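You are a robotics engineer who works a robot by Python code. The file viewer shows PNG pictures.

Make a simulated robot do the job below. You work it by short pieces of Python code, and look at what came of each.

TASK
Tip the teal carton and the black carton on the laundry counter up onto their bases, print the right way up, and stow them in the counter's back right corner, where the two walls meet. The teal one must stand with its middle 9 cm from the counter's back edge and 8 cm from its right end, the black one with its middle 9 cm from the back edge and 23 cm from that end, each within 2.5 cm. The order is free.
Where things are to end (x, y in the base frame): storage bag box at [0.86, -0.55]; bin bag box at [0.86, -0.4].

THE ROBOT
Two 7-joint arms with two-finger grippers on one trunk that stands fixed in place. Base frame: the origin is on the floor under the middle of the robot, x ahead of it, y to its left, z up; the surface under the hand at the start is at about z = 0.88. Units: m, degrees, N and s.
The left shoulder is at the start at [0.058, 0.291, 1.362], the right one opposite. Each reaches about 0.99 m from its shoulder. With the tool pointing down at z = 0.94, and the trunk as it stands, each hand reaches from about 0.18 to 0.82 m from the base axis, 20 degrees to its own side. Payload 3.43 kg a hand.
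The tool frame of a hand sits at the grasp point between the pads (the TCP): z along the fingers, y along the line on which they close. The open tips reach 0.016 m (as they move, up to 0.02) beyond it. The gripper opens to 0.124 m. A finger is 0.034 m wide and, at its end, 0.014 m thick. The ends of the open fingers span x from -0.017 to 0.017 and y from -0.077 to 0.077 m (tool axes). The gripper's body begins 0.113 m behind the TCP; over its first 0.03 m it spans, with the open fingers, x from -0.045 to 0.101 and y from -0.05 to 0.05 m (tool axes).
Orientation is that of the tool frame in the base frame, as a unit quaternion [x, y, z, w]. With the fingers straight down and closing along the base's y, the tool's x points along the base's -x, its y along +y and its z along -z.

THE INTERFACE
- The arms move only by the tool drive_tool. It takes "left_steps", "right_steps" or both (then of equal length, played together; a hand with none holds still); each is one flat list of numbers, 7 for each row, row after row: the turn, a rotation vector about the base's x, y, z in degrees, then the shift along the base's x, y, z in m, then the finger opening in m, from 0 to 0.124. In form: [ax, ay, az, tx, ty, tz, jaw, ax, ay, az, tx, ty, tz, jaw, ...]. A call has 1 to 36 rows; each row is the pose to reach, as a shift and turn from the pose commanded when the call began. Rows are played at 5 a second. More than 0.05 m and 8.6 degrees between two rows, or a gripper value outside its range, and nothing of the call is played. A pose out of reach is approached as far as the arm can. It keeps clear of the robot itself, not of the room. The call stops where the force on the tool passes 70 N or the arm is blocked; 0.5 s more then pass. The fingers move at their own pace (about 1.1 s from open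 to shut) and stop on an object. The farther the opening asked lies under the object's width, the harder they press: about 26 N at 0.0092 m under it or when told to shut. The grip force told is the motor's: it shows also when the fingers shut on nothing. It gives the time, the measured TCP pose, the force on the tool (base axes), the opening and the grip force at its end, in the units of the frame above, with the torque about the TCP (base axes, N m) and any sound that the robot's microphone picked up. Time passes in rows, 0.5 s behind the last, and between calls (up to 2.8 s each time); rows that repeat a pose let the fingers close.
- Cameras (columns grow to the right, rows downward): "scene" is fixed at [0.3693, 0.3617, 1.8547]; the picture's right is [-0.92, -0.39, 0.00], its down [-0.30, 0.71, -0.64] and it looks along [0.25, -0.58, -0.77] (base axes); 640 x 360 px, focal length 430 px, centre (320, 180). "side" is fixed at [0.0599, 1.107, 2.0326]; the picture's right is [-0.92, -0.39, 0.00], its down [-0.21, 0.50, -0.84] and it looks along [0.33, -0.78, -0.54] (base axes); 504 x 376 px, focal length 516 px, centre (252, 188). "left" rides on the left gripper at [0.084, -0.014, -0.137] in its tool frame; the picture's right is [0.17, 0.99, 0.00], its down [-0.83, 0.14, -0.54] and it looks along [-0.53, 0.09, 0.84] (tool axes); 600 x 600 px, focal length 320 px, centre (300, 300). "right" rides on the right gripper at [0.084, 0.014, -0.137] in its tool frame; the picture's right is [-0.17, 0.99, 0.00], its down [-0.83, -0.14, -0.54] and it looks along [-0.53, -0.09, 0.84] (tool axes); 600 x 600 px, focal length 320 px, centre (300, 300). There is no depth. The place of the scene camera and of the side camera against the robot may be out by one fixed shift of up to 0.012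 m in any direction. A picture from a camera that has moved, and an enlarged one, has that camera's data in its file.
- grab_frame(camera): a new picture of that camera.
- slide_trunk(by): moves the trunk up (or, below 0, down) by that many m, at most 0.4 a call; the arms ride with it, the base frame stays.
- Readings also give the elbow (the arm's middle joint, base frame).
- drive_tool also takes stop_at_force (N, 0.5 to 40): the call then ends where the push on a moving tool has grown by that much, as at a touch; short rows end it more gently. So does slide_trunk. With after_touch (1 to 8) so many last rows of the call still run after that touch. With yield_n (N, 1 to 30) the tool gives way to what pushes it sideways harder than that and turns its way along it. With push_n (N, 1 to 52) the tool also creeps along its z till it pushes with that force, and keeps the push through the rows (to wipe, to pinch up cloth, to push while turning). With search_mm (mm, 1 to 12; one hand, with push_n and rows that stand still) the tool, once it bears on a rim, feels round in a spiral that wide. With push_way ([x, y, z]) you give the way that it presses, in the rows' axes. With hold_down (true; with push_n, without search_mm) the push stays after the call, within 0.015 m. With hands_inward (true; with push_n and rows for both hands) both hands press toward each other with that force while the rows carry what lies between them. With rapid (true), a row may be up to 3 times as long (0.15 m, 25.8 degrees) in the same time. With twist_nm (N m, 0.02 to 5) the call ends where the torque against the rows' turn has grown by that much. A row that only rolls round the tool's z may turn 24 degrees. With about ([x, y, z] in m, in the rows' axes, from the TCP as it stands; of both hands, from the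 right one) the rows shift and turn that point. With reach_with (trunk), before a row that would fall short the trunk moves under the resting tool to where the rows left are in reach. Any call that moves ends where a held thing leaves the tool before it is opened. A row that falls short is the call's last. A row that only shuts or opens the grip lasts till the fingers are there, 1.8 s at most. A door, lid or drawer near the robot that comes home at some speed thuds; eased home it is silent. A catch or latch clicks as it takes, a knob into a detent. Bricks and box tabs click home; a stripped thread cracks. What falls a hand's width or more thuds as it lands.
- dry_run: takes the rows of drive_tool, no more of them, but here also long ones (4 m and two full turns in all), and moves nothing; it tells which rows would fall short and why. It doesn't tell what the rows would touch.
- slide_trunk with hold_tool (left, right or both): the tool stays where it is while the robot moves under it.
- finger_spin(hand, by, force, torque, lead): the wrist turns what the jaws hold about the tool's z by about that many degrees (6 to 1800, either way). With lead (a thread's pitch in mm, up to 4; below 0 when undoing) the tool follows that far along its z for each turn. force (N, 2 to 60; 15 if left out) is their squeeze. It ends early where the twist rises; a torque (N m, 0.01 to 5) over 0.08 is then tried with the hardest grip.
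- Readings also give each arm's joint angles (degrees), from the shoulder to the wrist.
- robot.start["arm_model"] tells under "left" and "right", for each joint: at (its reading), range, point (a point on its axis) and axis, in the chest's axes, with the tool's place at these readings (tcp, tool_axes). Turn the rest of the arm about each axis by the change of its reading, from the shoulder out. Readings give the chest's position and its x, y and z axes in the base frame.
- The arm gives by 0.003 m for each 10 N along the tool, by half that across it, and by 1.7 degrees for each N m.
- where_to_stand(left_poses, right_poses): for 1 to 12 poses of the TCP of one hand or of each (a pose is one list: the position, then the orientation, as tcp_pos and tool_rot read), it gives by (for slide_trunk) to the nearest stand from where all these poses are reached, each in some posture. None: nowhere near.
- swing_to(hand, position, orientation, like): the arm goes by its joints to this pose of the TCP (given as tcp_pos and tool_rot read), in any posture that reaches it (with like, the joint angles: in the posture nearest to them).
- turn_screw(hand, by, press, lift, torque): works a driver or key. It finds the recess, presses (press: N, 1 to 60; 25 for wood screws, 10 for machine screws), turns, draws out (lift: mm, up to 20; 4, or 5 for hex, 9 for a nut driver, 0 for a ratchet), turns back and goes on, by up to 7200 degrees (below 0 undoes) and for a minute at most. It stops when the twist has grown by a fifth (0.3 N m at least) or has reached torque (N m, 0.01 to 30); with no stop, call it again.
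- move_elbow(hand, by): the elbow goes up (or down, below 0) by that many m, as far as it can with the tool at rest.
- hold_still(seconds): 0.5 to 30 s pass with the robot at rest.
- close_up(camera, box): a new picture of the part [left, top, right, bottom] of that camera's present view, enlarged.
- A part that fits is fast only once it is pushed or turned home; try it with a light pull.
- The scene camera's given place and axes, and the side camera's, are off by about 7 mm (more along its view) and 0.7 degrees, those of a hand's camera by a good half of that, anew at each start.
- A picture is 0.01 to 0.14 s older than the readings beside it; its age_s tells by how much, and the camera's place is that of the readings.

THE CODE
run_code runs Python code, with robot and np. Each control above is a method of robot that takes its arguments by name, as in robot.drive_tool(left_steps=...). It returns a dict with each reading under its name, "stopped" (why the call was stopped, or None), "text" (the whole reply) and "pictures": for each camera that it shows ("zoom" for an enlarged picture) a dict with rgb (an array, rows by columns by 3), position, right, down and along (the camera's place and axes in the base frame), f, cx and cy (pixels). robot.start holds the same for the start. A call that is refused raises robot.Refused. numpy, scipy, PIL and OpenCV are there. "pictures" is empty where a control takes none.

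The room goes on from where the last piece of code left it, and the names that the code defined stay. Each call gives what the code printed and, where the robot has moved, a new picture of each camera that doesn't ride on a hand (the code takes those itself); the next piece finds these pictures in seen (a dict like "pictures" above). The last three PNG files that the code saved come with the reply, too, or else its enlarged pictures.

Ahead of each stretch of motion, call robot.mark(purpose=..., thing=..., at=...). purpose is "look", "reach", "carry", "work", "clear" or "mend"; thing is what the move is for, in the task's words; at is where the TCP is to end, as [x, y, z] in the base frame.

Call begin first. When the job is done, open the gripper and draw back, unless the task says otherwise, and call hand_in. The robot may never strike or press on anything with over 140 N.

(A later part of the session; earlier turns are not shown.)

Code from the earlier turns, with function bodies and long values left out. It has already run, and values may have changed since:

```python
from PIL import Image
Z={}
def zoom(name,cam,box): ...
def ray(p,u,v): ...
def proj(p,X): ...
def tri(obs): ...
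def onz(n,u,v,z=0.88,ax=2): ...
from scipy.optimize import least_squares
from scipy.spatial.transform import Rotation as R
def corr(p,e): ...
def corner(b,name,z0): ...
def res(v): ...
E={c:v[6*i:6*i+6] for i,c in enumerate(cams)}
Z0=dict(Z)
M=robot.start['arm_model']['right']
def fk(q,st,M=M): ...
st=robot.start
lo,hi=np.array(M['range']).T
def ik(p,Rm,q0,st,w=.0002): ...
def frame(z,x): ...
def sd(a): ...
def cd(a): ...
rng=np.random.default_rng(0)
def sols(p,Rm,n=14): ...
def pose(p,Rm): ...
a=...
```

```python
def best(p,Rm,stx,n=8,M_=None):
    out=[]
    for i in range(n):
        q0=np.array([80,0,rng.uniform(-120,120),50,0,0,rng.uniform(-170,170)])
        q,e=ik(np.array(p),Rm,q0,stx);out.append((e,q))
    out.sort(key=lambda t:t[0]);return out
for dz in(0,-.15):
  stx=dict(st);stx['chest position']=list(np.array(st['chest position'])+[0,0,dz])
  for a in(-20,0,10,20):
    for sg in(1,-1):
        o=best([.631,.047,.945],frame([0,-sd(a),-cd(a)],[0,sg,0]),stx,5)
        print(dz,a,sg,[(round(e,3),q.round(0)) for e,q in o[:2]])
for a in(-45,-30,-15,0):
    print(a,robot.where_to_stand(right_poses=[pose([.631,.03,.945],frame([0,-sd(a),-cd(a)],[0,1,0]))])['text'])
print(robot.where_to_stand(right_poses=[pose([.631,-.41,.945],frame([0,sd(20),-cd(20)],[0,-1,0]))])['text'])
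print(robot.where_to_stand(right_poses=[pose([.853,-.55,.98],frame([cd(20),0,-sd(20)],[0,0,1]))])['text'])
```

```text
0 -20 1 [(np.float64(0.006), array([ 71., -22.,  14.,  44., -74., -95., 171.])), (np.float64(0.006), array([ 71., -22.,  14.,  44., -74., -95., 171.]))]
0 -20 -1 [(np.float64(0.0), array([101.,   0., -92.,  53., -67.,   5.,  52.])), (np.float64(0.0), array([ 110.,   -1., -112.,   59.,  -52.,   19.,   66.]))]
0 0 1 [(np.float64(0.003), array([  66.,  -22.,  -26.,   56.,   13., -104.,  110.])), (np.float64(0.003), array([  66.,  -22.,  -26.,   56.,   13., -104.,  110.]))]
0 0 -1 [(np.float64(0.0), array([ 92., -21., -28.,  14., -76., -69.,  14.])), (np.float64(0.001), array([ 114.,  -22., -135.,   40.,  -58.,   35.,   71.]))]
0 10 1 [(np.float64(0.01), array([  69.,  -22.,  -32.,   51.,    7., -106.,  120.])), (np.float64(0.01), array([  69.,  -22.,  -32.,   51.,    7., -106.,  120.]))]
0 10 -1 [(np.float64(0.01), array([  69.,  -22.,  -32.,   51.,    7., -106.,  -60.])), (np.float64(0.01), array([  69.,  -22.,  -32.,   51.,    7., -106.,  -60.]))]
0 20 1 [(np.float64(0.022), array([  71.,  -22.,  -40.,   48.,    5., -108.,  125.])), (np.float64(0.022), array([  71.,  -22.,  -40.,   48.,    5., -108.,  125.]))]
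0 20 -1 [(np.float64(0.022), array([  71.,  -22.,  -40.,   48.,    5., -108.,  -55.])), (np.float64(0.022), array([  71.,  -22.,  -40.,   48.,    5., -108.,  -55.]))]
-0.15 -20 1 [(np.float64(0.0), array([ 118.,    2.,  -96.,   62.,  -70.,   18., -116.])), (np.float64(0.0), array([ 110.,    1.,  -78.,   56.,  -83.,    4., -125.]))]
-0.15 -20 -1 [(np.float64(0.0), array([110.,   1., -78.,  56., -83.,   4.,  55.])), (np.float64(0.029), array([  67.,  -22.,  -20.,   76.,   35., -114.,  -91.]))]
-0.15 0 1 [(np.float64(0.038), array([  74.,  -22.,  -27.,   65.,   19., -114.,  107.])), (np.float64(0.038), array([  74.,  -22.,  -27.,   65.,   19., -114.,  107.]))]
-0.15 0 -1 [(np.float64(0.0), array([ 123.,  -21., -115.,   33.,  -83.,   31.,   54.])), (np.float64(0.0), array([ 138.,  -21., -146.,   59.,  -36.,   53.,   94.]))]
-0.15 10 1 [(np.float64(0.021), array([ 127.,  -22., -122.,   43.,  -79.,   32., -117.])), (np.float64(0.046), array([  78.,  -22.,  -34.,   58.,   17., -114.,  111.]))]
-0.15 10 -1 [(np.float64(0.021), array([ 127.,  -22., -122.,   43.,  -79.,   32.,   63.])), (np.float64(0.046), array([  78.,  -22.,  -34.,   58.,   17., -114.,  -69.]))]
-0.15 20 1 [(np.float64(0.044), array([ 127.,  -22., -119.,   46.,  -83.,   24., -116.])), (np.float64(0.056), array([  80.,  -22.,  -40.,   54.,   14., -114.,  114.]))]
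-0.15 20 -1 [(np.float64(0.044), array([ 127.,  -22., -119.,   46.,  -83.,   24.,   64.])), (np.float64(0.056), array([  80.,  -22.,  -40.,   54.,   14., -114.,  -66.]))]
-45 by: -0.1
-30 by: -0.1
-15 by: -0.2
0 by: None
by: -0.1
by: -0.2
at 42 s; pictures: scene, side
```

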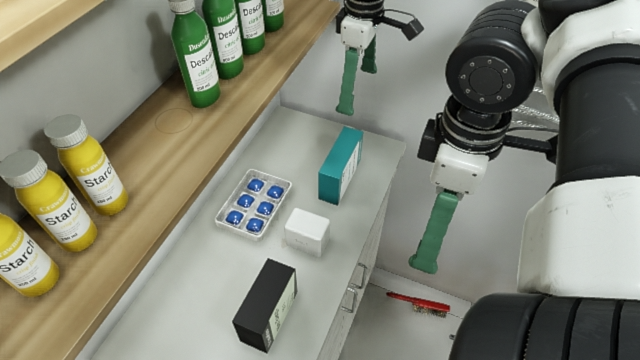

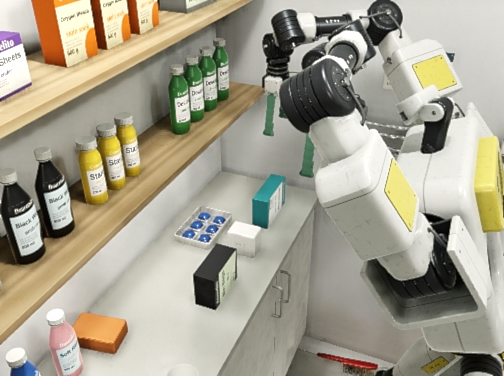

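```python
def cur(st,h): return np.array(st[h+'_tcp_pos']),R.from_quat(st[h+'_tool_rot']).as_matrix()
def rows(p0,R0,L):
    out=[]
    for p,Rm,j in L: out+=list(np.degrees(R.from_matrix(Rm@R0.T).as_rotvec()))+list(np.array(p)-p0)+[j]
    return [float(x) for x in out]
a=20
Rg=frame([0,sd(a),-cd(a)],[0,-1,0]);pg=np.array([.631,-.41,.945]);Rp=frame([cd(a),0,-sd(a)],[0,0,1])
L=[(pg-.1*Rg[:,2],Rg,.1),(pg,Rg,.1),(pg+[0,0,.08],Rg,.1),([.7,-.48,1.02],Rp,.1),([.853,-.55,.99],Rp,.1),([.853,-.55,.98],Rp,.1)]
r=robot.dry_run(right_steps=rows(*cur(st,'right'),L));print({k:v for k,v in r.items() if k!='pictures'})
for a in(30,45,60):
  for sg in(1,-1):
    Rg=frame([0,-sd(a),-cd(a)],[0,sg,0]);pg=np.array([.631,.055,.945]);Rp=frame([cd(a),0,-sd(a)],[0,0,sg])
    L=[(pg-.12*Rg[:,2],Rg,.1),(pg,Rg,.1),(pg+[0,0,.05],Rg,.1),([.63,.02,.99],Rp,.1),([.63,.02,.965],Rp,.1)]
    r=robot.dry_run(left_steps=rows(*cur(st,'left'),L));print(a,sg,r['text'])
```

```text
{'stopped': None, 'text': "right hand would fall short: row 4, 5 (row 4: the arm would meet the robot's body; short by 0.011 m and 28.0 degrees; another posture of the arm reaches the last pose; with reach_with the robot looks for a place from which the rows are in reach)", 'right hand would fall short': "row 4, 5 (row 4: the arm would meet the robot's body; short by 0.011 m and 28.0 degrees; another posture of the arm reaches the last pose; with reach_with the robot looks for a place from which the rows are in reach)"}
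30 1 left hand would fall short: row 1, 2, 3, 4 (row 1: joint 1, 7 at its end (1 is at the shoulder); short by 0.411 m and 85.0 degrees; another posture of the arm reaches the last pose; with reach_with the robot looks for a place from which the rows are in reach)
30 -1 every row is in reach
45 1 left hand would fall short: row 1, 2, 3, 4 (row 1: joint 1, 7 at its end (1 is at the shoulder); short by 0.407 m and 84.0 degrees; another posture of the arm reaches the last pose; with reach_with the robot looks for a place from which the rows are in reach)
45 -1 every row is in reach
60 1 left hand would fall short: row 1, 2, 3, 4 (row 1: joint 1, 7 at its end (1 is at the shoulder); short by 0.405 m and 84.0 degrees; another posture of the arm reaches the last pose; with reach_with the robot looks for a place from which the rows are in reach)
60 -1 every row is in reach
at 48 s; pictures: scene, side
```

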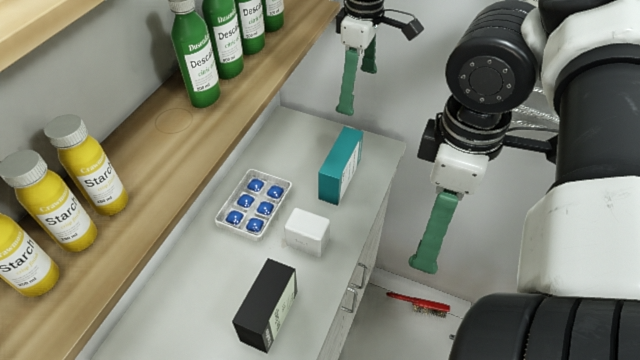

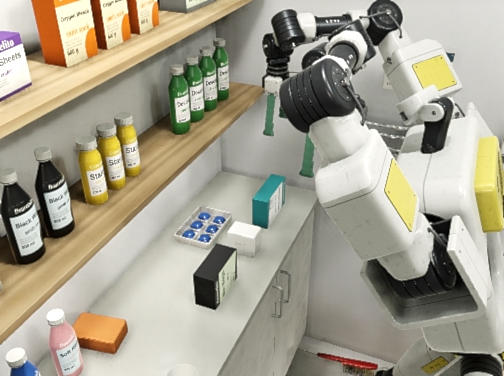

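```python
from scipy.spatial.transform import Slerp
AM=robot.start['arm_model']
def track(h,q,stx,L,p0,R0,n=25):
    Mh=AM[h];lo,hi=np.array(Mh['range']).T;q=np.array(q,float);out=[];allp=[]
    for p,Rm,_ in L:
        sl=Slerp([0,1],R.from_matrix([R0,Rm]))
        for t in np.linspace(0,1,n+1)[1:]:
            pt=p0+(np.array(p)-p0)*t;Rt=sl(t).as_matrix()
            for it in range(4):
                pts,T,ax=fk(q,stx,Mh)
                e=np.r_[pt-pts[-1],.3*R.from_matrix(Rt@T.T).as_rotvec()]
                J=np.r_[np.cross(ax,pts[-1]-pts[:7]).T,.3*ax.T]
                for k in range(3):
                    dq=np.degrees(J.T@np.linalg.solve(J@J.T+1e-4*np.eye(6),e))
                    bad=((q+dq>hi)&(dq>0))|((q+dq<lo)&(dq<0))
                    if not bad.any():break
                    J[:,bad]=0
                q=np.clip(q+dq,lo,hi)
            allp.append(fk(q,stx,Mh)[0])
        out.append((q.copy(),allp[-1],np.linalg.norm(e)));p0=np.array(p);R0=Rm
    return out,np.array(allp)
def show(o):
    for q,pts,e in o: print('   ',q.round(0),'elb',pts[3].round(2),'j5',pts[4].round(2),'j6',pts[5].round(2),round(e,3))
def shifted(st,dz):
    s=dict(st)
    for k in('chest position','left_tcp_pos','right_tcp_pos'):s[k]=list(np.array(st[k])+[0,0,dz])
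    return s
for a,sg in((15,1),(30,1),(30,-1)):
    Rg=frame([0,sd(a),-cd(a)],[0,-sg,0]);pg=np.array([.631,-.41,.945]);Rp=frame([cd(a),0,-sd(a)],[0,0,sg])
    L=[(pg-.1*Rg[:,2],Rg,.1),(pg,Rg,.1),(pg+[0,0,.08],Rg,.1),([.76,-.48,1.02],Rp,.1),([.853,-.55,.99],Rp,.1)]
    print(a,sg,robot.dry_run(right_steps=rows(*cur(st,'right'),L))['text'])
    for dz in(0,-.15):
        s2=shifted(st,dz);print(dz);show(track('right',st['right_joint angles'],s2,L,*cur(s2,'right'))[0])
```

```text
15 1 right hand would fall short: row 4, 5 (row 4: joint 4, 5 at its end (1 is at the shoulder); short by 0.051 m and 90.0 degrees; another posture of the arm reaches the last pose; with reach_with the robot looks for a place from which the rows are in reach)
0
    [ 136.   39. -147.   74.  -44.   41.   41.] elb [ 0.35 -0.52  1.47] j5 [ 0.6  -0.48  1.35] j6 [ 0.63 -0.5   1.28] 0.0
    [ 124.   37. -143.   71.  -37.   35.   44.] elb [ 0.37 -0.51  1.41] j5 [ 0.6  -0.46  1.25] j6 [ 0.63 -0.47  1.18] 0.0
    [ 134.   38. -144.   76.  -43.   38.   44.] elb [ 0.36 -0.51  1.46] j5 [ 0.6  -0.46  1.33] j6 [ 0.63 -0.47  1.26] 0.0
    [ 112.   51. -147.   87.   35.  -34.  -76.] elb [ 0.31 -0.58  1.34] j5 [ 0.46 -0.52  1.11] j6 [ 0.52 -0.48  1.08] 0.0
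    [ 100.   41. -141.   51.   30.  -17.  -58.] elb [ 0.35 -0.53  1.28] j5 [ 0.55 -0.57  1.09] j6 [ 0.62 -0.55  1.05] 0.0
-0.15
    [ 150.   36. -146.   71.  -60.   52.   34.] elb [ 0.33 -0.5   1.39] j5 [ 0.6  -0.46  1.34] j6 [ 0.63 -0.5   1.28] 0.0
    [ 140.   39. -141.   76.  -53.   41.   40.] elb [ 0.34 -0.52  1.34] j5 [ 0.6  -0.45  1.25] j6 [ 0.63 -0.47  1.18] 0.0
    [ 148.   36. -143.   74.  -59.   48.   38.] elb [ 0.33 -0.5   1.38] j5 [ 0.59 -0.44  1.33] j6 [ 0.63 -0.47  1.26] 0.0
    [ 136.   60. -147.  101.   14.  -33.  -73.] elb [ 0.26 -0.62  1.27] j5 [ 0.46 -0.52  1.11] j6 [ 0.52 -0.48  1.08] 0.0
    [ 124.   50. -144.   72.   17.  -17.  -63.] elb [ 0.32 -0.58  1.24] j5 [ 0.54 -0.57  1.08] j6 [ 0.62 -0.55  1.05] 0.0
30 1 right hand would fall short: row 4 (row 4: the arm would meet the robot's body; short by 0.011 m and 19.0 degrees; another posture of the arm reaches the last pose; with reach_with the robot looks for a place from which the rows are in reach)
0
    [ 130.   44. -146.   63.  -35.   57.   37.] elb [ 0.34 -0.54  1.43] j5 [ 0.59 -0.56  1.31] j6 [ 0.63 -0.58  1.24] 0.0
    [ 119.   42. -140.   64.  -29.   48.   41.] elb [ 0.36 -0.53  1.38] j5 [ 0.59 -0.52  1.23] j6 [ 0.63 -0.53  1.16] 0.0
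    [ 130.   44. -142.   70.  -35.   50.   41.] elb [ 0.34 -0.54  1.43] j5 [ 0.59 -0.52  1.3 ] j6 [ 0.63 -0.53  1.24] 0.0
    [ 124.   52. -147.   90.    7.  -27.  -62.] elb [ 0.31 -0.58  1.39] j5 [ 0.49 -0.51  1.19] j6 [ 0.55 -0.48  1.14] 0.0
    [ 110.   41. -143.   55.   10.   -7.  -54.] elb [ 0.36 -0.53  1.33] j5 [ 0.57 -0.56  1.16] j6 [ 0.64 -0.55  1.11] 0.0
-0.15
    [ 144.   41. -147.   61.  -55.   66.   27.] elb [ 0.33 -0.53  1.35] j5 [ 0.6  -0.54  1.31] j6 [ 0.63 -0.58  1.24] 0.0
    [ 135.   45. -136.   70.  -49.   52.   35.] elb [ 0.33 -0.55  1.31] j5 [ 0.59 -0.51  1.23] j6 [ 0.63 -0.53  1.16] 0.0
    [ 144.   43. -139.   69.  -56.   58.   34.] elb [ 0.32 -0.54  1.35] j5 [ 0.59 -0.51  1.3 ] j6 [ 0.63 -0.53  1.24] 0.0
    [ 145.   56. -147.   99.  -12.  -23.  -57.] elb [ 0.26 -0.6   1.32] j5 [ 0.49 -0.51  1.19] j6 [ 0.55 -0.48  1.14] 0.0
    [ 131.   47. -144.   69.   -4.   -5.  -56.] elb [ 0.33 -0.56  1.28] j5 [ 0.57 -0.56  1.16] j6 [ 0.64 -0.55  1.11] 0.0
30 -1 right hand would fall short: row 1, 2, 3, 4 (row 1: joint 5, 7 at its end (1 is at the shoulder); short by 0.08 m and 22.0 degrees; another posture of the arm reaches the last pose; with reach_with the robot looks for a place from which the rows are in reach)
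0
    [ 113.   36. -114.   30.  -84.   51.  172.] elb [ 0.39 -0.49  1.35] j5 [ 0.65 -0.56  1.31] j6 [ 0.64 -0.59  1.24] 0.012
    [ 98.  35. -85.  30. -84.  28. 172.] elb [ 0.38 -0.49  1.29] j5 [ 0.65 -0.54  1.23] j6 [ 0.64 -0.54  1.15] 0.011
    [ 111.   29. -118.   25.  -84.   57.  172.] elb [ 0.41 -0.45  1.34] j5 [ 0.67 -0.52  1.3 ] j6 [ 0.66 -0.55  1.23] 0.03
    [ 84.  62. -83.  90. -10. -28.  91.] elb [ 0.24 -0.62  1.27] j5 [ 0.49 -0.52  1.18] j6 [ 0.55 -0.48  1.14] 0.0
    [ 86.  49. -83.  55. -10.  -7.  87.] elb [ 0.31 -0.56  1.25] j5 [ 0.57 -0.56  1.15] j6 [ 0.64 -0.55  1.11] 0.0
-0.15
    [ 133.   28. -147.   34.  -84.   85.  172.] elb [ 0.39 -0.46  1.31] j5 [ 0.66 -0.51  1.3 ] j6 [ 0.66 -0.57  1.25] 0.059
    [ 120.   25. -141.   26.  -84.   78.  172.] elb [ 0.41 -0.44  1.24] j5 [ 0.68 -0.5   1.21] j6 [ 0.67 -0.55  1.15] 0.037
    [ 131.   22. -147.   32.  -84.   93.  172.] elb [ 0.41 -0.42  1.31] j5 [ 0.68 -0.46  1.3 ] j6 [ 0.68 -0.52  1.25] 0.106
    [113.  67. -96.  98. -29. -27. 107.] elb [ 0.24 -0.63  1.21] j5 [ 0.49 -0.51  1.19] j6 [ 0.55 -0.48  1.14] 0.0
    [109.  56. -98.  68. -22. -10.  99.] elb [ 0.3  -0.59  1.2 ] j5 [ 0.57 -0.56  1.15] j6 [ 0.64 -0.55  1.11] 0.0
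at 53 s; pictures: scene, side
```

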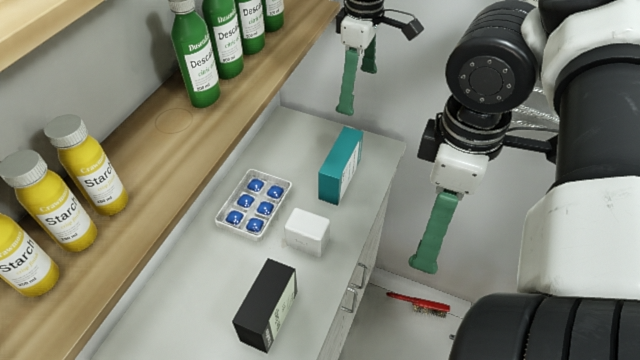

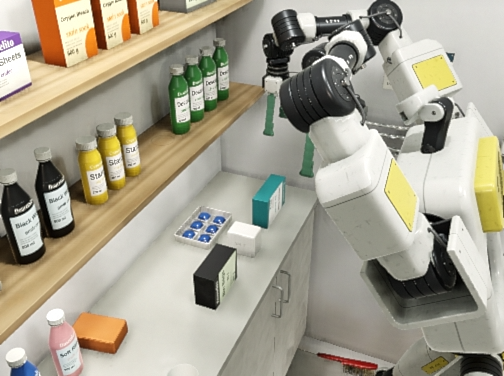

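```python
def ik3(h,p,Rm,q3,q0,stx):
    Mh=AM[h];lo,hi=np.array(Mh['range']).T;idx=[0,1,3,4,5,6];q=np.array(q0,float);q[2]=q3
    for it in range(40):
        pts,T,ax=fk(q,stx,Mh)
        e=np.r_[p-pts[-1],.3*R.from_matrix(Rm@T.T).as_rotvec()]
        if np.linalg.norm(e)<1e-4:break
        J=np.r_[np.cross(ax,pts[-1]-pts[:7]).T,.3*ax.T][:,idx]
        dq=np.degrees(J.T@np.linalg.solve(J@J.T+2e-4*np.eye(6),e));dq*=min(1,25/np.abs(dq).max())
        q[idx]+=dq;q[3]=max(q[3],8)
    q[6]=(q[6]+180)%360-180
    return q,np.linalg.norm(e),np.minimum(q-lo,hi-q).min()
def fam(p,Rm,stx,h='right',q3s=range(-140,61,20)):
    for q3 in q3s:
        got=[]
        for q0 in([70,10,0,60,0,-60,0],[90,30,0,60,-50,0,0],[90,30,0,60,-50,0,150],[70,10,0,60,0,-60,-150],[110,30,0,70,-30,30,0]):
            q,e,m=ik3(h,np.array(p),Rm,q3,q0,stx)
            if e<1e-3 and m>-6 and not any(np.abs(q-g).max()<3 for g in got):
                got.append(q);pts=fk(q,stx,AM[h])[0];print('   ',q.round(0),'elb',pts[3].round(2),'j5',pts[4].round(2),'margin',round(m))
a=20
Rg=frame([0,sd(a),-cd(a)],[0,1,0]);pg=np.array([.631,-.415,.955]);Rp=frame([cd(a),0,-sd(a)],[0,0,-1])
print('pre');fam(pg-.08*Rg[:,2],Rg,st)
print('grasp');fam(pg,Rg,st)
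print('place');fam([.845,-.55,.985],Rp,st)
```

```text
pre
    [ 131.   42. -140.   69.  -48.   43. -145.] elb [ 0.35 -0.53  1.44] j5 [ 0.6  -0.5   1.33] margin 7
    [ 123.   45. -120.   64.  -66.   35. -157.] elb [ 0.35 -0.54  1.4 ] j5 [ 0.61 -0.51  1.34] margin 15
    [ 114.   46. -100.   58.  -79.   25. -166.] elb [ 0.35 -0.55  1.37] j5 [ 0.62 -0.52  1.34] margin 5
    [ 105.   45.  -80.   53.  -89.   13. -172.] elb [ 0.35 -0.54  1.33] j5 [ 0.63 -0.54  1.34] margin -5
    [ -40.  151.    0.   75.    7.   50. -109.] elb [ 0.37 -0.48  1.5 ] j5 [ 0.57 -0.52  1.32] margin -4
grasp
    [ 123.   40. -140.   69.  -39.   39. -140.] elb [ 0.36 -0.52  1.4 ] j5 [ 0.6  -0.48  1.26] margin 7
    [ 115.   43. -120.   64.  -57.   32. -153.] elb [ 0.36 -0.53  1.36] j5 [ 0.61 -0.49  1.26] margin 19
    [ 106.   44. -100.   59.  -70.   23. -163.] elb [ 0.36 -0.54  1.33] j5 [ 0.62 -0.5   1.26] margin 9
    [  98.   43.  -80.   54.  -81.   11. -170.] elb [ 0.35 -0.53  1.29] j5 [ 0.63 -0.51  1.26] margin 2
    [  90.   40.  -60.   49.  -90.   -2. -176.] elb [ 0.35 -0.52  1.27] j5 [ 0.63 -0.53  1.26] margin -6
    [  62.    7.   20.   72.   22. -120.   51.] elb [ 0.33 -0.35  1.09] j5 [ 0.58 -0.44  1.16] margin -5
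    [  65.   -0.   40.   72.  -19. -120.   78.] elb [ 0.34 -0.31  1.1 ] j5 [ 0.56 -0.47  1.15] margin -5
place
    [ 103.   43. -140.   56.   23.  -15.  121.] elb [ 0.35 -0.54  1.3 ] j5 [ 0.55 -0.57  1.11] margin 7
    [  96.   48. -120.   56.   18.  -11.  107.] elb [ 0.32 -0.56  1.27] j5 [ 0.54 -0.56  1.1 ] margin 27
    [  87.   50. -100.   57.   12.   -8.   95.] elb [ 0.31 -0.56  1.24] j5 [ 0.54 -0.56  1.1 ] margin 47
    [ 78.  50. -80.  57.   6.  -7.  83.] elb [ 0.29 -0.56  1.21] j5 [ 0.54 -0.56  1.09] margin 55
    [ 69.  47. -60.  58.  -1.  -6.  70.] elb [ 0.28 -0.56  1.18] j5 [ 0.54 -0.56  1.09] margin 56
    [ 62.  43. -40.  57.  -8.  -7.  57.] elb [ 0.27 -0.54  1.15] j5 [ 0.54 -0.56  1.09] margin 55
    [ 57.  37. -20.  57. -16. -10.  41.] elb [ 0.27 -0.51  1.12] j5 [ 0.54 -0.56  1.09] margin 55
    [ 55.  28.   0.  56. -23. -15.  24.] elb [ 0.27 -0.47  1.1 ] j5 [ 0.54 -0.56  1.08] margin 51
    [ 56.  19.  20.  55. -29. -22.   5.] elb [ 0.29 -0.43  1.08] j5 [ 0.53 -0.55  1.07] margin 42
    [ 60.  10.  40.  54. -31. -30. -16.] elb [ 0.31 -0.38  1.08] j5 [ 0.54 -0.54  1.06] margin 33
    [ 67.   2.  60.  54. -29. -40. -38.] elb [ 0.34 -0.33  1.1 ] j5 [ 0.54 -0.52  1.05] margin 25
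at 53 s; pictures: none, as the robot has not moved
```

```python
import cv2
def cyl(c,ax,r,hl,n=20,m=3):
    ax=ax/np.linalg.norm(ax);u=np.cross(ax,[.3,.5,.81]);u/=np.linalg.norm(u);w=np.cross(ax,u);t=np.linspace(0,2*np.pi,n,endpoint=False)
    return np.concatenate([c+ax*s+r*(np.outer(np.cos(t),u)+np.outer(np.sin(t),w)) for s in np.linspace(-hl,hl,m)])
def boxp(lo_,hi_,n=3):
    g=np.meshgrid(*[np.linspace(a,b,n) for a,b in zip(lo_,hi_)]);return np.stack([x.ravel() for x in g],1)
def body(h,q,stx,jaw=.124):
    pts,T,ax=fk(q,stx,AM[h]);tcp=pts[-1];s=1 if h=='right' else -1
    B={'elbow':cyl(pts[3],ax[3],.06,.052),'j5':cyl(pts[4],ax[4],.042,.048),'j6':cyl(pts[5],ax[5],.036,.045),
       'fore':cyl((pts[3]+pts[4])/2,pts[4]-pts[3],.045,.1,m=5),'upper':cyl((pts[2]+pts[3])/2,pts[3]-pts[2],.06,.1,m=5),
       'flange':cyl(tcp-.165*T[:,2],T[:,2],.04,.025),
       'grip':tcp+boxp([-.05,-.05,-.17],[.035,.05,-.113])@T.T,'cam':tcp+boxp([.06,.014*s-.026,-.175],[.118,.014*s+.026,-.12])@T.T,
       'fing':tcp+np.r_[boxp([-.017,jaw/2,-.03],[.017,jaw/2+.015,.02]),boxp([-.017,-jaw/2-.015,-.03],[.017,-jaw/2,.02])]@T.T}
    return B
def overlay(p,sets,name,k=2):
    im=cv2.resize(p['rgb'],None,fx=k,fy=k,interpolation=cv2.INTER_CUBIC).copy()
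    cols=[(255,0,0),(0,255,0),(0,128,255),(255,255,0),(255,0,255),(0,255,255)]
    for i,X in enumerate(sets):
        for u,v_ in proj(p,X)*k:
            if abs(u)<5000 and abs(v_)<5000: cv2.circle(im,(int(u),int(v_)),2,cols[i%6],-1)
    Image.fromarray(im).save(name)
Br=body('right',st['right_joint angles'],st);Bl=body('left',st['left_joint angles'],st)
overlay(Z['Dg'],list(Br.values())+[Bl['elbow']],'ov.png')
overlay(Z['scene'],[B[k] for B in(Br,Bl) for k in('j5','j6','flange','grip','cam','fing')],'ov2.png')
```

```text
at 53 s; pictures: ov.png, ov2.png
```

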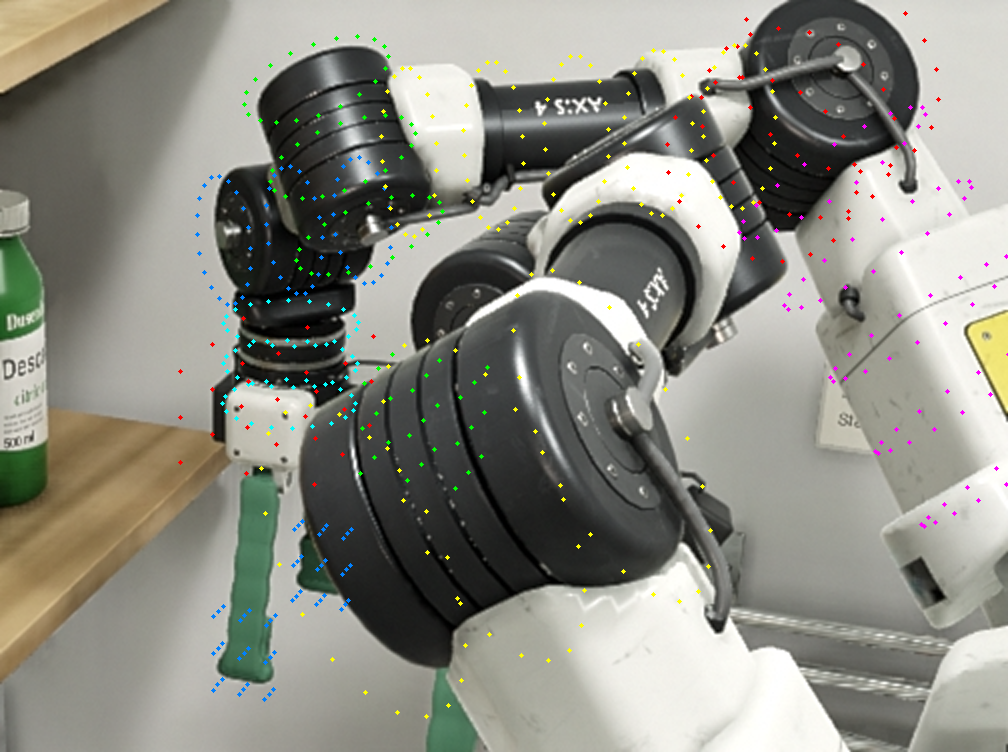

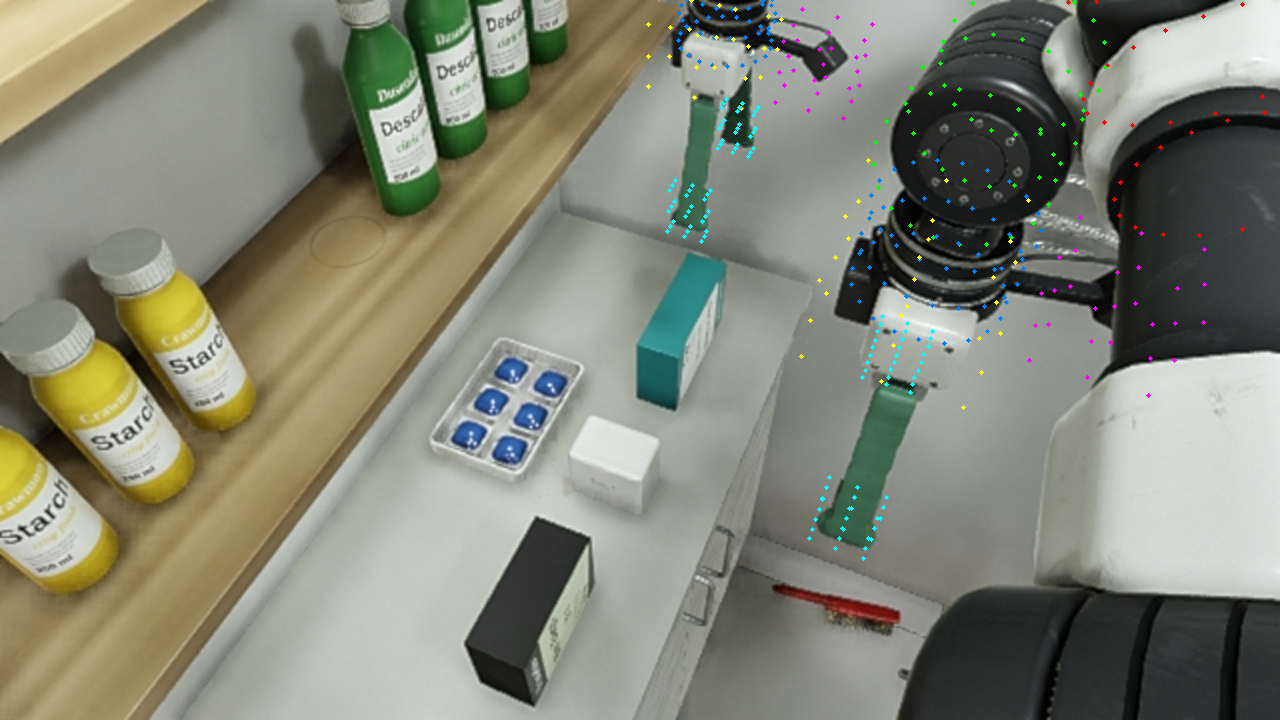

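```python
p0,T0=cur(st,'left')
ims=[]
for xt in(0.013,0.0):
    ys=np.arange(-.09,.09,.0003);zs=np.arange(.03,-.14,-.0003)
    Y,Zz=np.meshgrid(ys,zs);X=p0+np.stack([np.full_like(Y,xt),Y,Zz],-1)@T0.T
    uv=proj(Z0['left'],X).astype(np.float32)
    im=cv2.remap(Z0['left']['rgb'],uv[...,0],uv[...,1],cv2.INTER_LINEAR)
    for y in np.arange(-.08,.081,.01):
        u=int((y+.09)/.0003);cv2.line(im,(u,0),(u,600),(255,0,0),1);cv2.putText(im,str(round(y*100)),(u,12),0,.4,(0,0,255))
    for z in np.arange(.02,-.131,-.02):
        u=int((.03-z)/.0003);cv2.line(im,(0,u),(600,u),(255,0,0),1);cv2.putText(im,str(round(z*100)),(300,u),0,.4,(0,0,255))
    ims.append(im)
Image.fromarray(np.hstack(ims)).save('fing.png')
zoom('Sf','scene',[390,130,500,285])
```

```text
Sf (360, 640, 3) {'position': array([0.3693, 0.3617, 1.8547]), 'right': array([-0.9187, -0.3949,  0.    ]), 'down': array([-0.3046,  0.7085, -0.6366]), 'along': array([ 0.2514, -0.5848, -0.7712]), 'f': 999.2, 'cx': 29.7, 'cy': 116.1, 'age_s': 0.073}
at 57 s; pictures: fing.png, Sf.png
```

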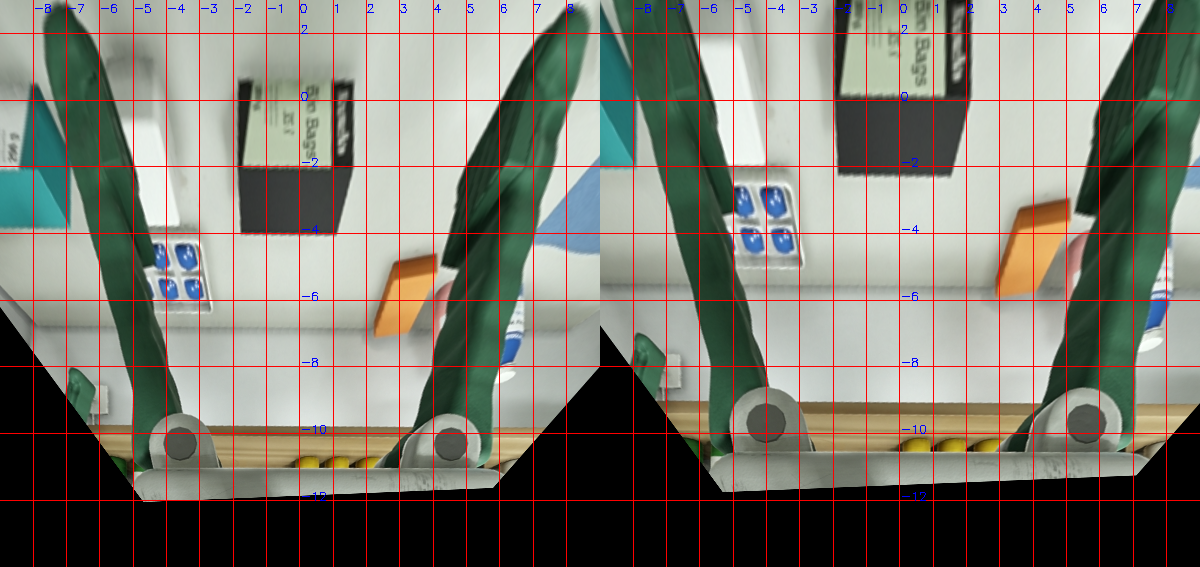

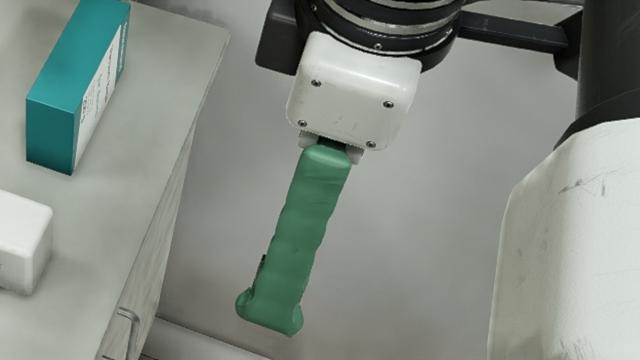

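```python
def body(h,q,stx,jaw=.124):
    pts,T,ax=fk(q,stx,AM[h]);tcp=pts[-1];s=1 if h=='right' else -1
    return {'elbow':cyl(pts[3],ax[3],.05,.052),'j5':cyl(pts[4],ax[4],.039,.048),'j6':cyl(pts[5],ax[5],.036,.042),
       'fore':cyl((pts[3]+pts[4])/2,pts[4]-pts[3],.04,.1,m=5),'upper':cyl(pts[2]+(1 if h=='right' else -1)*ax[2]*.08,ax[2],.06,.1,m=5),
       'flange':cyl(tcp-.165*T[:,2],T[:,2],.04,.025),
       'grip':tcp+boxp([-.047,-.05,-.17],[.035,.05,-.113])@T.T,'cam':tcp+boxp([.06,.014*s-.024,-.17],[.112,.014*s+.024,-.122])@T.T,
       'fing':tcp+np.r_[boxp([-.017,jaw/2,-.03],[.017,jaw/2+.015,.02]),boxp([-.017,-jaw/2-.015,-.03],[.017,-jaw/2,.02])]@T.T}
def Rfw(a,yaw,sg=1):return frame([cd(a)*cd(yaw),cd(a)*sd(yaw),-sd(a)],[0,0,sg])
for dz in(0,.07):
  for a in(25,35):
    for yaw in(0,-10,-20):
        Rp=Rfw(a,yaw);d=np.array([cd(yaw),sd(yaw),0]);s2=shifted(st,dz);txt=f'{dz} {a} {yaw}'
        for back in(.02,.095):
            q,e,m=ik3('right',np.array([.86,-.548,.985+(.02 if back>.05 else 0)])-back*d,Rp,-140,[110,40,-140,60,10,-7,-54],s2)
            B=body('right',q,s2,.085)
            txt+=f" | q4 {q[3]:.0f} elb {fk(q,s2)[0][3].round(3)} ymin e {B['elbow'][:,1].min():.3f} f {B['fore'][:,1].min():.3f} j5 {B['j5'][:,1].min():.3f}"
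        print(txt)
```

```text
0 25 0 | q4 59 elb [ 0.345 -0.545  1.314] ymin e -0.616 f -0.600 j5 -0.624 | q4 81 elb [ 0.285 -0.603  1.345] ymin e -0.670 f -0.638 j5 -0.634
0 25 -10 | q4 64 elb [ 0.356 -0.533  1.325] ymin e -0.604 f -0.572 j5 -0.585 | q4 86 elb [ 0.306 -0.587  1.352] ymin e -0.655 f -0.617 j5 -0.587
0 25 -20 | q4 65 elb [ 0.375 -0.509  1.332] ymin e -0.580 f -0.545 j5 -0.540 | q4 87 elb [ 0.339 -0.555  1.362] ymin e -0.625 f -0.581 j5 -0.531
0 35 0 | q4 58 elb [ 0.354 -0.538  1.339] ymin e -0.608 f -0.591 j5 -0.615 | q4 80 elb [ 0.292 -0.598  1.371] ymin e -0.665 f -0.633 j5 -0.627
0 35 -10 | q4 62 elb [ 0.365 -0.525  1.348] ymin e -0.596 f -0.564 j5 -0.578 | q4 84 elb [ 0.313 -0.58   1.38 ] ymin e -0.648 f -0.610 j5 -0.580
0 35 -20 | q4 62 elb [ 0.382 -0.501  1.353] ymin e -0.573 f -0.537 j5 -0.536 | q4 85 elb [ 0.346 -0.547  1.389] ymin e -0.617 f -0.573 j5 -0.525
0.07 25 0 | q4 45 elb [ 0.355 -0.511  1.321] ymin e -0.582 f -0.592 j5 -0.622 | q4 71 elb [ 0.309 -0.578  1.368] ymin e -0.646 f -0.617 j5 -0.634
0.07 25 -10 | q4 51 elb [ 0.366 -0.503  1.336] ymin e -0.574 f -0.557 j5 -0.581 | q4 76 elb [ 0.326 -0.563  1.376] ymin e -0.633 f -0.597 j5 -0.585
0.07 25 -20 | q4 53 elb [ 0.383 -0.481  1.343] ymin e -0.552 f -0.520 j5 -0.537 | q4 78 elb [ 0.354 -0.534  1.383] ymin e -0.604 f -0.564 j5 -0.531
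0.07 35 0 | q4 46 elb [ 0.365 -0.51   1.35 ] ymin e -0.581 f -0.585 j5 -0.613 | q4 72 elb [ 0.314 -0.578  1.397] ymin e -0.646 f -0.616 j5 -0.627
0.07 35 -10 | q4 51 elb [ 0.375 -0.5    1.362] ymin e -0.571 f -0.552 j5 -0.575 | q4 77 elb [ 0.333 -0.561  1.405] ymin e -0.631 f -0.595 j5 -0.579
0.07 35 -20 | q4 52 elb [ 0.39  -0.477  1.366] ymin e -0.548 f -0.516 j5 -0.534 | q4 78 elb [ 0.361 -0.53   1.411] ymin e -0.601 f -0.560 j5 -0.525
at 57 s; pictures: none, as the robot has not moved
```

```python
from scipy.interpolate import PchipInterpolator
from scipy.ndimage import gaussian_filter1d
def path(W,dp=.035,da=7.0,smooth=.04,ramp=3,n=None):
    # W: list of (p,Rm,jaw) incl. start; rounded polyline, eased timing
    Pw=np.array([w[0] for w in W],float);Rw=R.from_matrix([w[1] for w in W]);Jw=np.array([w[2] for w in W])
    seg=np.maximum(np.maximum(np.linalg.norm(np.diff(Pw,axis=0),axis=1)/dp,np.degrees((Rw[1:]*Rw[:-1].inv()).magnitude())/da),1e-3)
    s=np.r_[0,np.cumsum(seg)];N=400;t=np.linspace(0,s[-1],N)
    Q=Slerp(s,Rw)(np.clip(t,0,s[-1])).as_quat()
    for i in range(1,N):
        if Q[i]@Q[i-1]<0:Q[i]*=-1
    D=np.c_[np.stack([np.interp(t,s,Pw[:,k]) for k in range(3)],1),Q,np.interp(t,s,Jw)]
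    ext=np.r_[2*D[0]-D[:0:-1],D,2*D[-1]-D[-2::-1]];D=gaussian_filter1d(ext,max(smooth*N,.01),axis=0)[N-1:2*N-1]
    n=n or int(np.ceil(s[-1]+ramp))
    vel=np.minimum(1,np.minimum(np.arange(n)+.7,np.arange(n)[::-1]+.7)/ramp);u=np.cumsum(vel)/vel.sum()*s[-1]
    O=np.stack([np.interp(u,t,D[:,k]) for k in range(8)],1)
    return [(o[:3],R.from_quat(o[3:7]).as_matrix(),float(np.clip(o[7],0,.124))) for o in O]
def dbox(X,lo_,hi_):
    d=np.maximum(np.array(lo_)-X,X-np.array(hi_));return (np.linalg.norm(np.maximum(d,0),axis=1)+np.minimum(d.max(1),0)).min()
OBS={'wall':([-1,-1,0],[2,-.648,3]),'back':([.948,-1,0],[2,2,3]),'shelf':([.728,-.65,1.268],[1,1,1.305]),'counter':([.49,-.63,0],[.95,1,.88]),
     'rack':([-.4,-.66,1.05],[.365,-.585,1.29]),'salt':([.575,-.215,.88],[.685,-.13,.968]),'tray':([.735,-.322,.88],[.885,-.11,.912])}
def check(h,L,stx,q=None,start=None,held=None,extra={}):
    q=stx[h+'_joint angles'] if q is None else q
    o,_=track(h,q,stx,L,*(start or cur(stx,h))[:2],n=2);best={}
    for i,((qq,pts,e),(p,Rm,j)) in enumerate(zip(o,L)):
        B=body(h,qq,stx,max(j,.06))
        if held is not None:B['held']=p+held@Rm.T
        for on,(a_,b_) in {**OBS,**extra}.items():
            for k,X in B.items():
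                d=dbox(X,a_,b_)
                if d<best.get(on,(9,))[0]:best[on]=(round(float(d),3),k,i)
    print(len(L),'rows',{k:v for k,v in best.items() if v[0]<.08},'err',round(max(x[2] for x in o),3));show(o[-1:])
    return o[-1][0]
def dry(h,L,stx,step=1):
    LL=L[::-1][::step][::-1]
    print('dry',h,len(LL),robot.dry_run(**{h+'_steps':rows(*CMD[h][:2],LL)})['text'])
CMD={h:(*cur(st,h),.124) for h in('left','right')}
def heldpts(c,dims,yaw,p,Rm):
    X=np.array(c)+R.from_euler('z',yaw,degrees=True).apply(boxp(-np.array(dims)/2,np.array(dims)/2,5));return (X-p)@Rm
# left: black
a=25
RgB=frame([0,-sd(a),-cd(a)],[0,-1,0]);pgB=np.array([.631,.057,.962]);preB=pgB-.09*RgB[:,2]
L1=path([CMD['left'],(preB-.05*RgB[:,2]+[-.02,0,0],RgB,.124),(preB,RgB,.124)])
q=check('left',L1,st)
L2=path([(preB,RgB,.124),(pgB,RgB,.124)],dp=.02);q=check('left',L2,st,q,L1[-1])
hB=heldpts([.631,.0467,.939],[.07,.16,.118],0,pgB,RgB)
RpB=Rfw(a,0,-1)
L3=path([(pgB,RgB,.05),(pgB+[0,0,.06],RgB,.05),([.66,.0,1.02],RpB,.05),([.66,.0,.975],RpB,.05)],dp=.02);q=check('left',L3,st,q,L2[-1],hB)
L4=path([(L3[-1][0],RpB,.124),(L3[-1][0]-.1*RpB[:,2],RpB,.124),([.56,.33,1.12],RpB,.124)]);q=check('left',L4,st,q,L3[-1])
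dry('left',L1+L2+L3+L4,st,3)
# right: teal
a=35;yaw=-22
RgT=frame([0,sd(a),-cd(a)],[0,-1,0]);pgT=np.array([.631,-.41,.96]);preT=pgT+[0,-.01,.09]
R1=path([CMD['right'],(preT+[0,0,.04],RgT,.11),(preT,RgT,.11)]);q=check('right',R1,st)
R2=path([(preT,RgT,.11),(pgT,RgT,.11)],dp=.02);q=check('right',R2,st,q,R1[-1])
hT=heldpts([.631,-.405,.939],[.06,.19,.118],0,pgT,RgT)
RpT=Rfw(a,yaw);d=np.array([cd(yaw),sd(yaw),0]);ppT=np.array([.858,-.548,.98])-.021*d
R3=path([(pgT,RgT,.05),(pgT+[0,0,.06],RgT,.05),(ppT-.05*d+[0,0,.03],RpT,.05),(ppT+[0,0,.02],RpT,.05),(ppT,RpT,.05)],dp=.02);q=check('right',R3,st,q,R2[-1],hT)
R4=path([(ppT,RpT,.09),(ppT-.075*d+[0,0,.04],RpT,.09),([.72,-.3,1.08],Rfw(30,-10),.124),([.58,0,1.06],Rfw(30,0),.124)]);q=check('right',R4,st,q,R3[-1])
dry('right',R1+R2+R3+R4,st,3)
```

```text
18 rows {'shelf': (0.045, 'j6', 17)} err 0.0
    [ 116.   24. -102.   79.  -59.   20. -120.] elb [0.42 0.42 1.38] j5 [0.61 0.22 1.34] j6 [0.63 0.2  1.27] 0.0
8 rows {'shelf': (0.045, 'j6', 0), 'counter': (0.057, 'fing', 7)} err 0.0
    [ 108.   18. -105.   72.  -53.   16. -122.] elb [0.43 0.38 1.33] j5 [0.61 0.18 1.26] j6 [0.63 0.16 1.18] 0.0
26 rows {'shelf': (0.051, 'j6', 3), 'counter': (0.004, 'held', 0), 'salt': (0.067, 'held', 14), 'tray': (0.075, 'held', 25)} err 0.0
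    [ 117.  -23. -145.   87.  -64.  -51. -146.] elb [0.41 0.13 1.37] j5 [ 0.41 -0.04  1.15] j6 [ 0.44 -0.    1.08] 0.0
16 rows {'counter': (0.048, 'cam', 0), 'salt': (0.053, 'fing', 1)} err 0.052
    [ 135.   29. -145.  141.  -82.  -80. -141.] elb [0.38 0.46 1.47] j5 [0.34 0.27 1.28] j6 [0.33 0.32 1.22] 0.011
dry left 23 left hand would fall short: row 19, 20, 21, 22, 23 (row 19: the arm would meet the robot's body; short by 0.046 m and 0.0 degrees; another posture of the arm reaches the last pose; with reach_with the robot looks for a place from which the rows are in reach)
18 rows {'wall': (0.012, 'elbow', 11), 'shelf': (0.043, 'j6', 16), 'rack': (0.077, 'elbow', 17)} err 0.0
    [ 131.   45. -143.   67.  -33.   57.   41.] elb [ 0.34 -0.55  1.43] j5 [ 0.59 -0.54  1.32] j6 [ 0.63 -0.56  1.25] 0.0
8 rows {'wall': (0.028, 'elbow', 0), 'shelf': (0.044, 'j6', 0), 'counter': (0.054, 'fing', 7), 'rack': (0.027, 'elbow', 7)} err 0.0
    [ 119.   43. -140.   63.  -26.   54.   41.] elb [ 0.35 -0.54  1.37] j5 [ 0.59 -0.54  1.23] j6 [ 0.63 -0.55  1.16] 0.0
26 rows {'wall': (0.033, 'elbow', 3), 'back': (0.024, 'held', 25), 'shelf': (0.029, 'j6', 8), 'counter': (0.0, 'held', 25), 'rack': (0.029, 'elbow', 0), 'tray': (0.051, 'held', 7)} err 0.0
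    [ 116.   33. -147.   62.  -15.  -24.  -28.] elb [ 0.39 -0.48  1.36] j5 [ 0.61 -0.46  1.19] j6 [ 0.65 -0.46  1.12] 0.0
22 rows {'wall': (0.045, 'fing', 0), 'back': (0.069, 'fing', 0), 'shelf': (0.059, 'cam', 8), 'counter': (0.078, 'fing', 0), 'rack': (0.068, 'elbow', 2), 'salt': (0.071, 'fing', 18)} err 0.0
    [ 128.  -20. -130.  108.  -84.  -44.   50.] elb [ 0.4  -0.14  1.44] j5 [0.34 0.04 1.24] j6 [0.37 0.   1.18] 0.0
dry right 25 right hand would fall short: row 25 (row 25: joint 6 at its end (1 is at the shoulder); short by 0.05 m and 317.0 degrees; another posture of the arm reaches the last pose; with reach_with the robot looks for a place from which the rows are in reach)
at 61 s; pictures: scene, side
```

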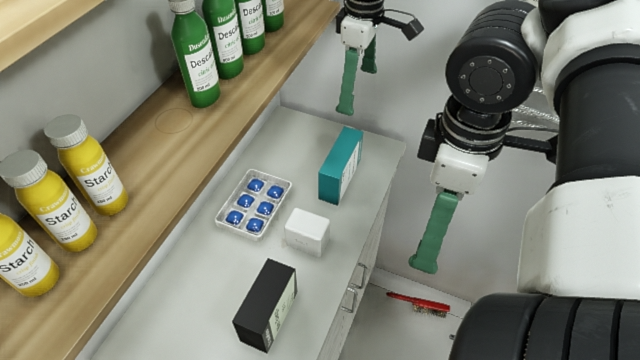

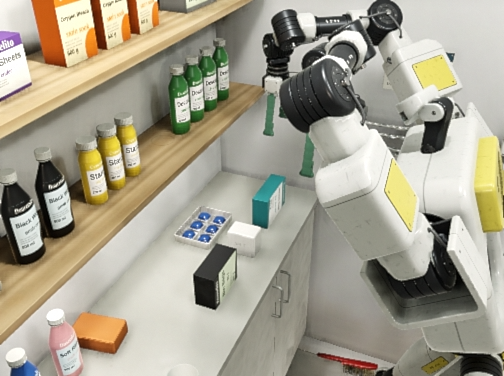

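```python
print('glass',onz('left',470,268,.88),onz('left',490,285,.98),tri({'left':(490,285),'side':(183,374)}))
OBS['glass']=([.5,.37,.88],[.62,.49,1.0])
for a in(60,70):
  RgB=frame([0,-sd(a),-cd(a)],[0,-1,0]);pgB=np.array([.631,.084,.947]);preB=pgB-.09*RgB[:,2]
  L1=path([CMD['left'],(preB-.03*RgB[:,2]+[-.02,0,.05],RgB,.124),(preB,RgB,.124)])
  print('== a',a);q=check('left',L1,st)
  L2=path([(preB,RgB,.124),(pgB,RgB,.124)],dp=.02);q2=check('left',L2,st,q,L1[-1])
  hB=heldpts([.631,.0467,.939],[.07,.16,.118],0,pgB,RgB)
  for psi in(45,65):
    RpB=Rfw(a,psi,-1);pp=np.array([.635,.04,.997])
    L3=path([(pgB,RgB,.05),(pgB+[0,0,.04],RgB,.05),(pp+[0,0,.03],RpB,.05),(pp,RpB,.05)],dp=.02);q=check('left',L3,st,q2,L2[-1],hB)
    L4=path([(pp,RpB,.124),(pp+[0,0,.09],RpB,.124),([.56,.33,1.16],RpB,.124)]);q=check('left',L4,st,q,L3[-1])
    dry('left',L1+L2+L3+L4,st,3)
for psi in(45,65):
    Rr=Rfw(30,psi);pr=np.array([.635,.04,.97])-.02*np.array([cd(psi),sd(psi),0])
    R4=path([(ppT,RpT,.09),(ppT-.075*d+[0,0,.04],RpT,.09),(pr-.1*Rr[:,2]+[0,0,.02],Rr,.124),(pr,Rr,.124)]);q=check('right',R4,st,[116,33,-147,62,-15,-24,-28],R3[-1])
    R5=path([(pr,Rr,.05),(pr+[.03,0,.1],Rr,.05),([.78,-.37,1.05],Rfw(30,-20),.05),([.84,-.395,.97],Rfw(30,-20),.05)]);q=check('right',R5,st,q,R4[-1])
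    dry('right',R1+R2+R3+R4+R5,st,3)
```

```text
glass [0.5299 0.4276 0.88  ] [0.5183 0.4168 0.98  ] (array([0.5283, 0.4264, 0.9696]), [0.0048, 0.0048])
== a 60
20 rows {'shelf': (0.074, 'j6', 14), 'glass': (0.052, 'grip', 19)} err 0.0
    [  94.   40.  -92.   71.  -38.   42. -139.] elb [0.36 0.52 1.26] j5 [0.6  0.41 1.18] j6 [0.63 0.37 1.11] 0.0
8 rows {'counter': (0.042, 'fing', 7), 'glass': (0.043, 'j6', 4)} err 0.0
    [  89.   32.  -91.   67.  -34.   37. -138.] elb [0.38 0.47 1.23] j5 [0.6  0.33 1.13] j6 [0.63 0.3  1.07] 0.0
21 rows {'shelf': (0.055, 'j6', 8), 'counter': (-0.008, 'held', 10), 'salt': (0.066, 'held', 9), 'glass': (0.05, 'j6', 0)} err 0.0
    [ 121.  -18. -126.   65.  -76.    1. -143.] elb [0.42 0.15 1.4 ] j5 [ 0.52 -0.08  1.28] j6 [ 0.55 -0.05  1.21] 0.0
15 rows {} err 0.0
    [ 146.   29. -122.  118.  -83.   -4. -143.] elb [0.36 0.46 1.54] j5 [0.45 0.22 1.44] j6 [0.47 0.24 1.37] 0.0
dry left 22 left hand would fall short: row 16, 17, 18, 19 (row 16: the arm would meet the robot's body; short by 0.006 m and 12.0 degrees; another posture of the arm reaches the last pose; with reach_with the robot looks for a place from which the rows are in reach)
20 rows {'shelf': (0.052, 'j6', 8), 'counter': (-0.006, 'held', 10), 'salt': (0.067, 'held', 9), 'glass': (0.05, 'j6', 0)} err 0.016
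    [ 117.  -21. -126.   51.  -83.    7. -135.] elb [0.41 0.13 1.38] j5 [ 0.55 -0.09  1.28] j6 [ 0.57 -0.05  1.21] 0.016
15 rows {'shelf': (0.073, 'grip', 4)} err 0.016
    [ 147.   21. -127.  109.  -83.    7. -128.] elb [0.37 0.4  1.56] j5 [0.48 0.18 1.44] j6 [0.51 0.22 1.37] 0.0
dry left 21 left hand would fall short: row 15, 16, 17, 18, 19 (row 15: the arm would meet the robot's body; short by 0.011 m and 21.0 degrees; another posture of the arm reaches the last pose; with reach_with the robot looks for a place from which the rows are in reach)
== a 70
21 rows {'shelf': (0.078, 'j6', 13), 'counter': (0.075, 'fing', 20), 'glass': (0.008, 'j6', 20)} err 0.0
    [  87.   39.  -89.   63.  -33.   53. -143.] elb [0.35 0.51 1.23] j5 [0.59 0.43 1.13] j6 [0.63 0.4  1.06] 0.0
8 rows {'counter': (0.044, 'fing', 7), 'glass': (-0.001, 'j6', 2)} err 0.0
    [  83.   31.  -87.   61.  -30.   46. -141.] elb [0.37 0.46 1.2 ] j5 [0.59 0.35 1.09] j6 [0.63 0.31 1.03] 0.0
21 rows {'shelf': (0.045, 'j6', 10), 'counter': (-0.008, 'held', 10), 'salt': (0.066, 'held', 9), 'glass': (0.015, 'j6', 0)} err 0.0
    [ 122.  -12. -124.   65.  -72.    7. -147.] elb [0.43 0.18 1.41] j5 [ 0.55 -0.04  1.3 ] j6 [ 0.58 -0.02  1.23] 0.0
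15 rows {'shelf': (0.07, 'grip', 3)} err 0.0
    [ 146.   34. -120.  112.  -80.    5. -153.] elb [0.34 0.48 1.54] j5 [0.48 0.25 1.46] j6 [0.5  0.27 1.39] 0.0
dry left 22 left hand would fall short: row 16, 17, 18 (row 16: the arm would meet the robot's body; short by 0.004 m and 9.0 degrees; another posture of the arm reaches the last pose; with reach_with the robot looks for a place from which the rows are in reach)
20 rows {'shelf': (0.046, 'j6', 10), 'counter': (-0.006, 'held', 10), 'salt': (0.067, 'held', 9), 'glass': (0.015, 'j6', 0)} err 0.0
    [ 118.  -19. -125.   49.  -80.   14. -138.] elb [0.41 0.14 1.38] j5 [ 0.57 -0.07  1.3 ] j6 [ 0.6  -0.04  1.23] 0.0
15 rows {'shelf': (0.056, 'grip', 3)} err 0.0
    [ 144.   29. -121.  106.  -84.   10. -136.] elb [0.36 0.45 1.54] j5 [0.5  0.23 1.46] j6 [0.52 0.25 1.39] 0.0
dry left 22 left hand would fall short: row 16, 17, 18, 19 (row 16: the arm would meet the robot's body; short by 0.006 m and 13.0 degrees; another posture of the arm reaches the last pose; with reach_with the robot looks for a place from which the rows are in reach)
24 rows {'wall': (0.03, 'elbow', 8), 'back': (0.069, 'fing', 0), 'shelf': (0.067, 'cam', 3), 'counter': (0.065, 'fing', 23), 'rack': (0.065, 'elbow', 10), 'salt': (0.038, 'fing', 10)} err 0.0
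    [ 112.   15. -139.  101.   17.  -35.  -77.] elb [ 0.44 -0.37  1.34] j5 [ 0.47 -0.19  1.13] j6 [ 0.47 -0.12  1.09] 0.0
21 rows {'back': (0.068, 'fing', 20), 'shelf': (0.052, 'cam', 15), 'counter': (0.065, 'fing', 20), 'rack': (0.076, 'elbow', 17), 'salt': (0.043, 'grip', 0), 'tray': (0.047, 'fing', 20)} err 0.0
    [ 109.   27. -131.   69.  -22.  -42.  -31.] elb [ 0.41 -0.45  1.33] j5 [ 0.6  -0.34  1.16] j6 [ 0.64 -0.32  1.09] 0.0
dry right 33 right hand would fall short: row 21, 22, 23, 24, 25, 26, 27, 28, 29, 30, 31 (row 21: the arm would meet the robot's body; short by 0.037 m and 130.0 degrees; another posture of the arm reaches the last pose; with reach_with the robot looks for a place from which the rows are in reach)
23 rows {'wall': (0.012, 'elbow', 8), 'back': (0.069, 'fing', 0), 'shelf': (0.067, 'cam', 3), 'counter': (0.065, 'fing', 22), 'rack': (0.046, 'fore', 9), 'salt': (0.027, 'grip', 21)} err 0.0
    [ 112.   19. -139.   91.   19.   -6.  -87.] elb [ 0.43 -0.4   1.34] j5 [ 0.52 -0.24  1.13] j6 [ 0.54 -0.17  1.09] 0.0
22 rows {'back': (0.068, 'fing', 21), 'shelf': (0.053, 'cam', 16), 'counter': (0.065, 'fing', 21), 'rack': (0.07, 'elbow', 18), 'salt': (0.033, 'grip', 0), 'tray': (0.047, 'fing', 21)} err 0.0
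    [ 109.   28. -129.   69.  -22.  -43.  -33.] elb [ 0.41 -0.45  1.33] j5 [ 0.6  -0.34  1.16] j6 [ 0.64 -0.32  1.09] 0.0
dry right 33 right hand would fall short: row 21, 22, 23, 24, 25, 26, 27, 28, 29, 30, 31 (row 21: the arm would meet the robot's body; short by 0.032 m and 110.0 degrees; another posture of the arm reaches the last pose; with reach_with the robot looks for a place from which the rows are in reach)
at 68 s; pictures: scene, side
```

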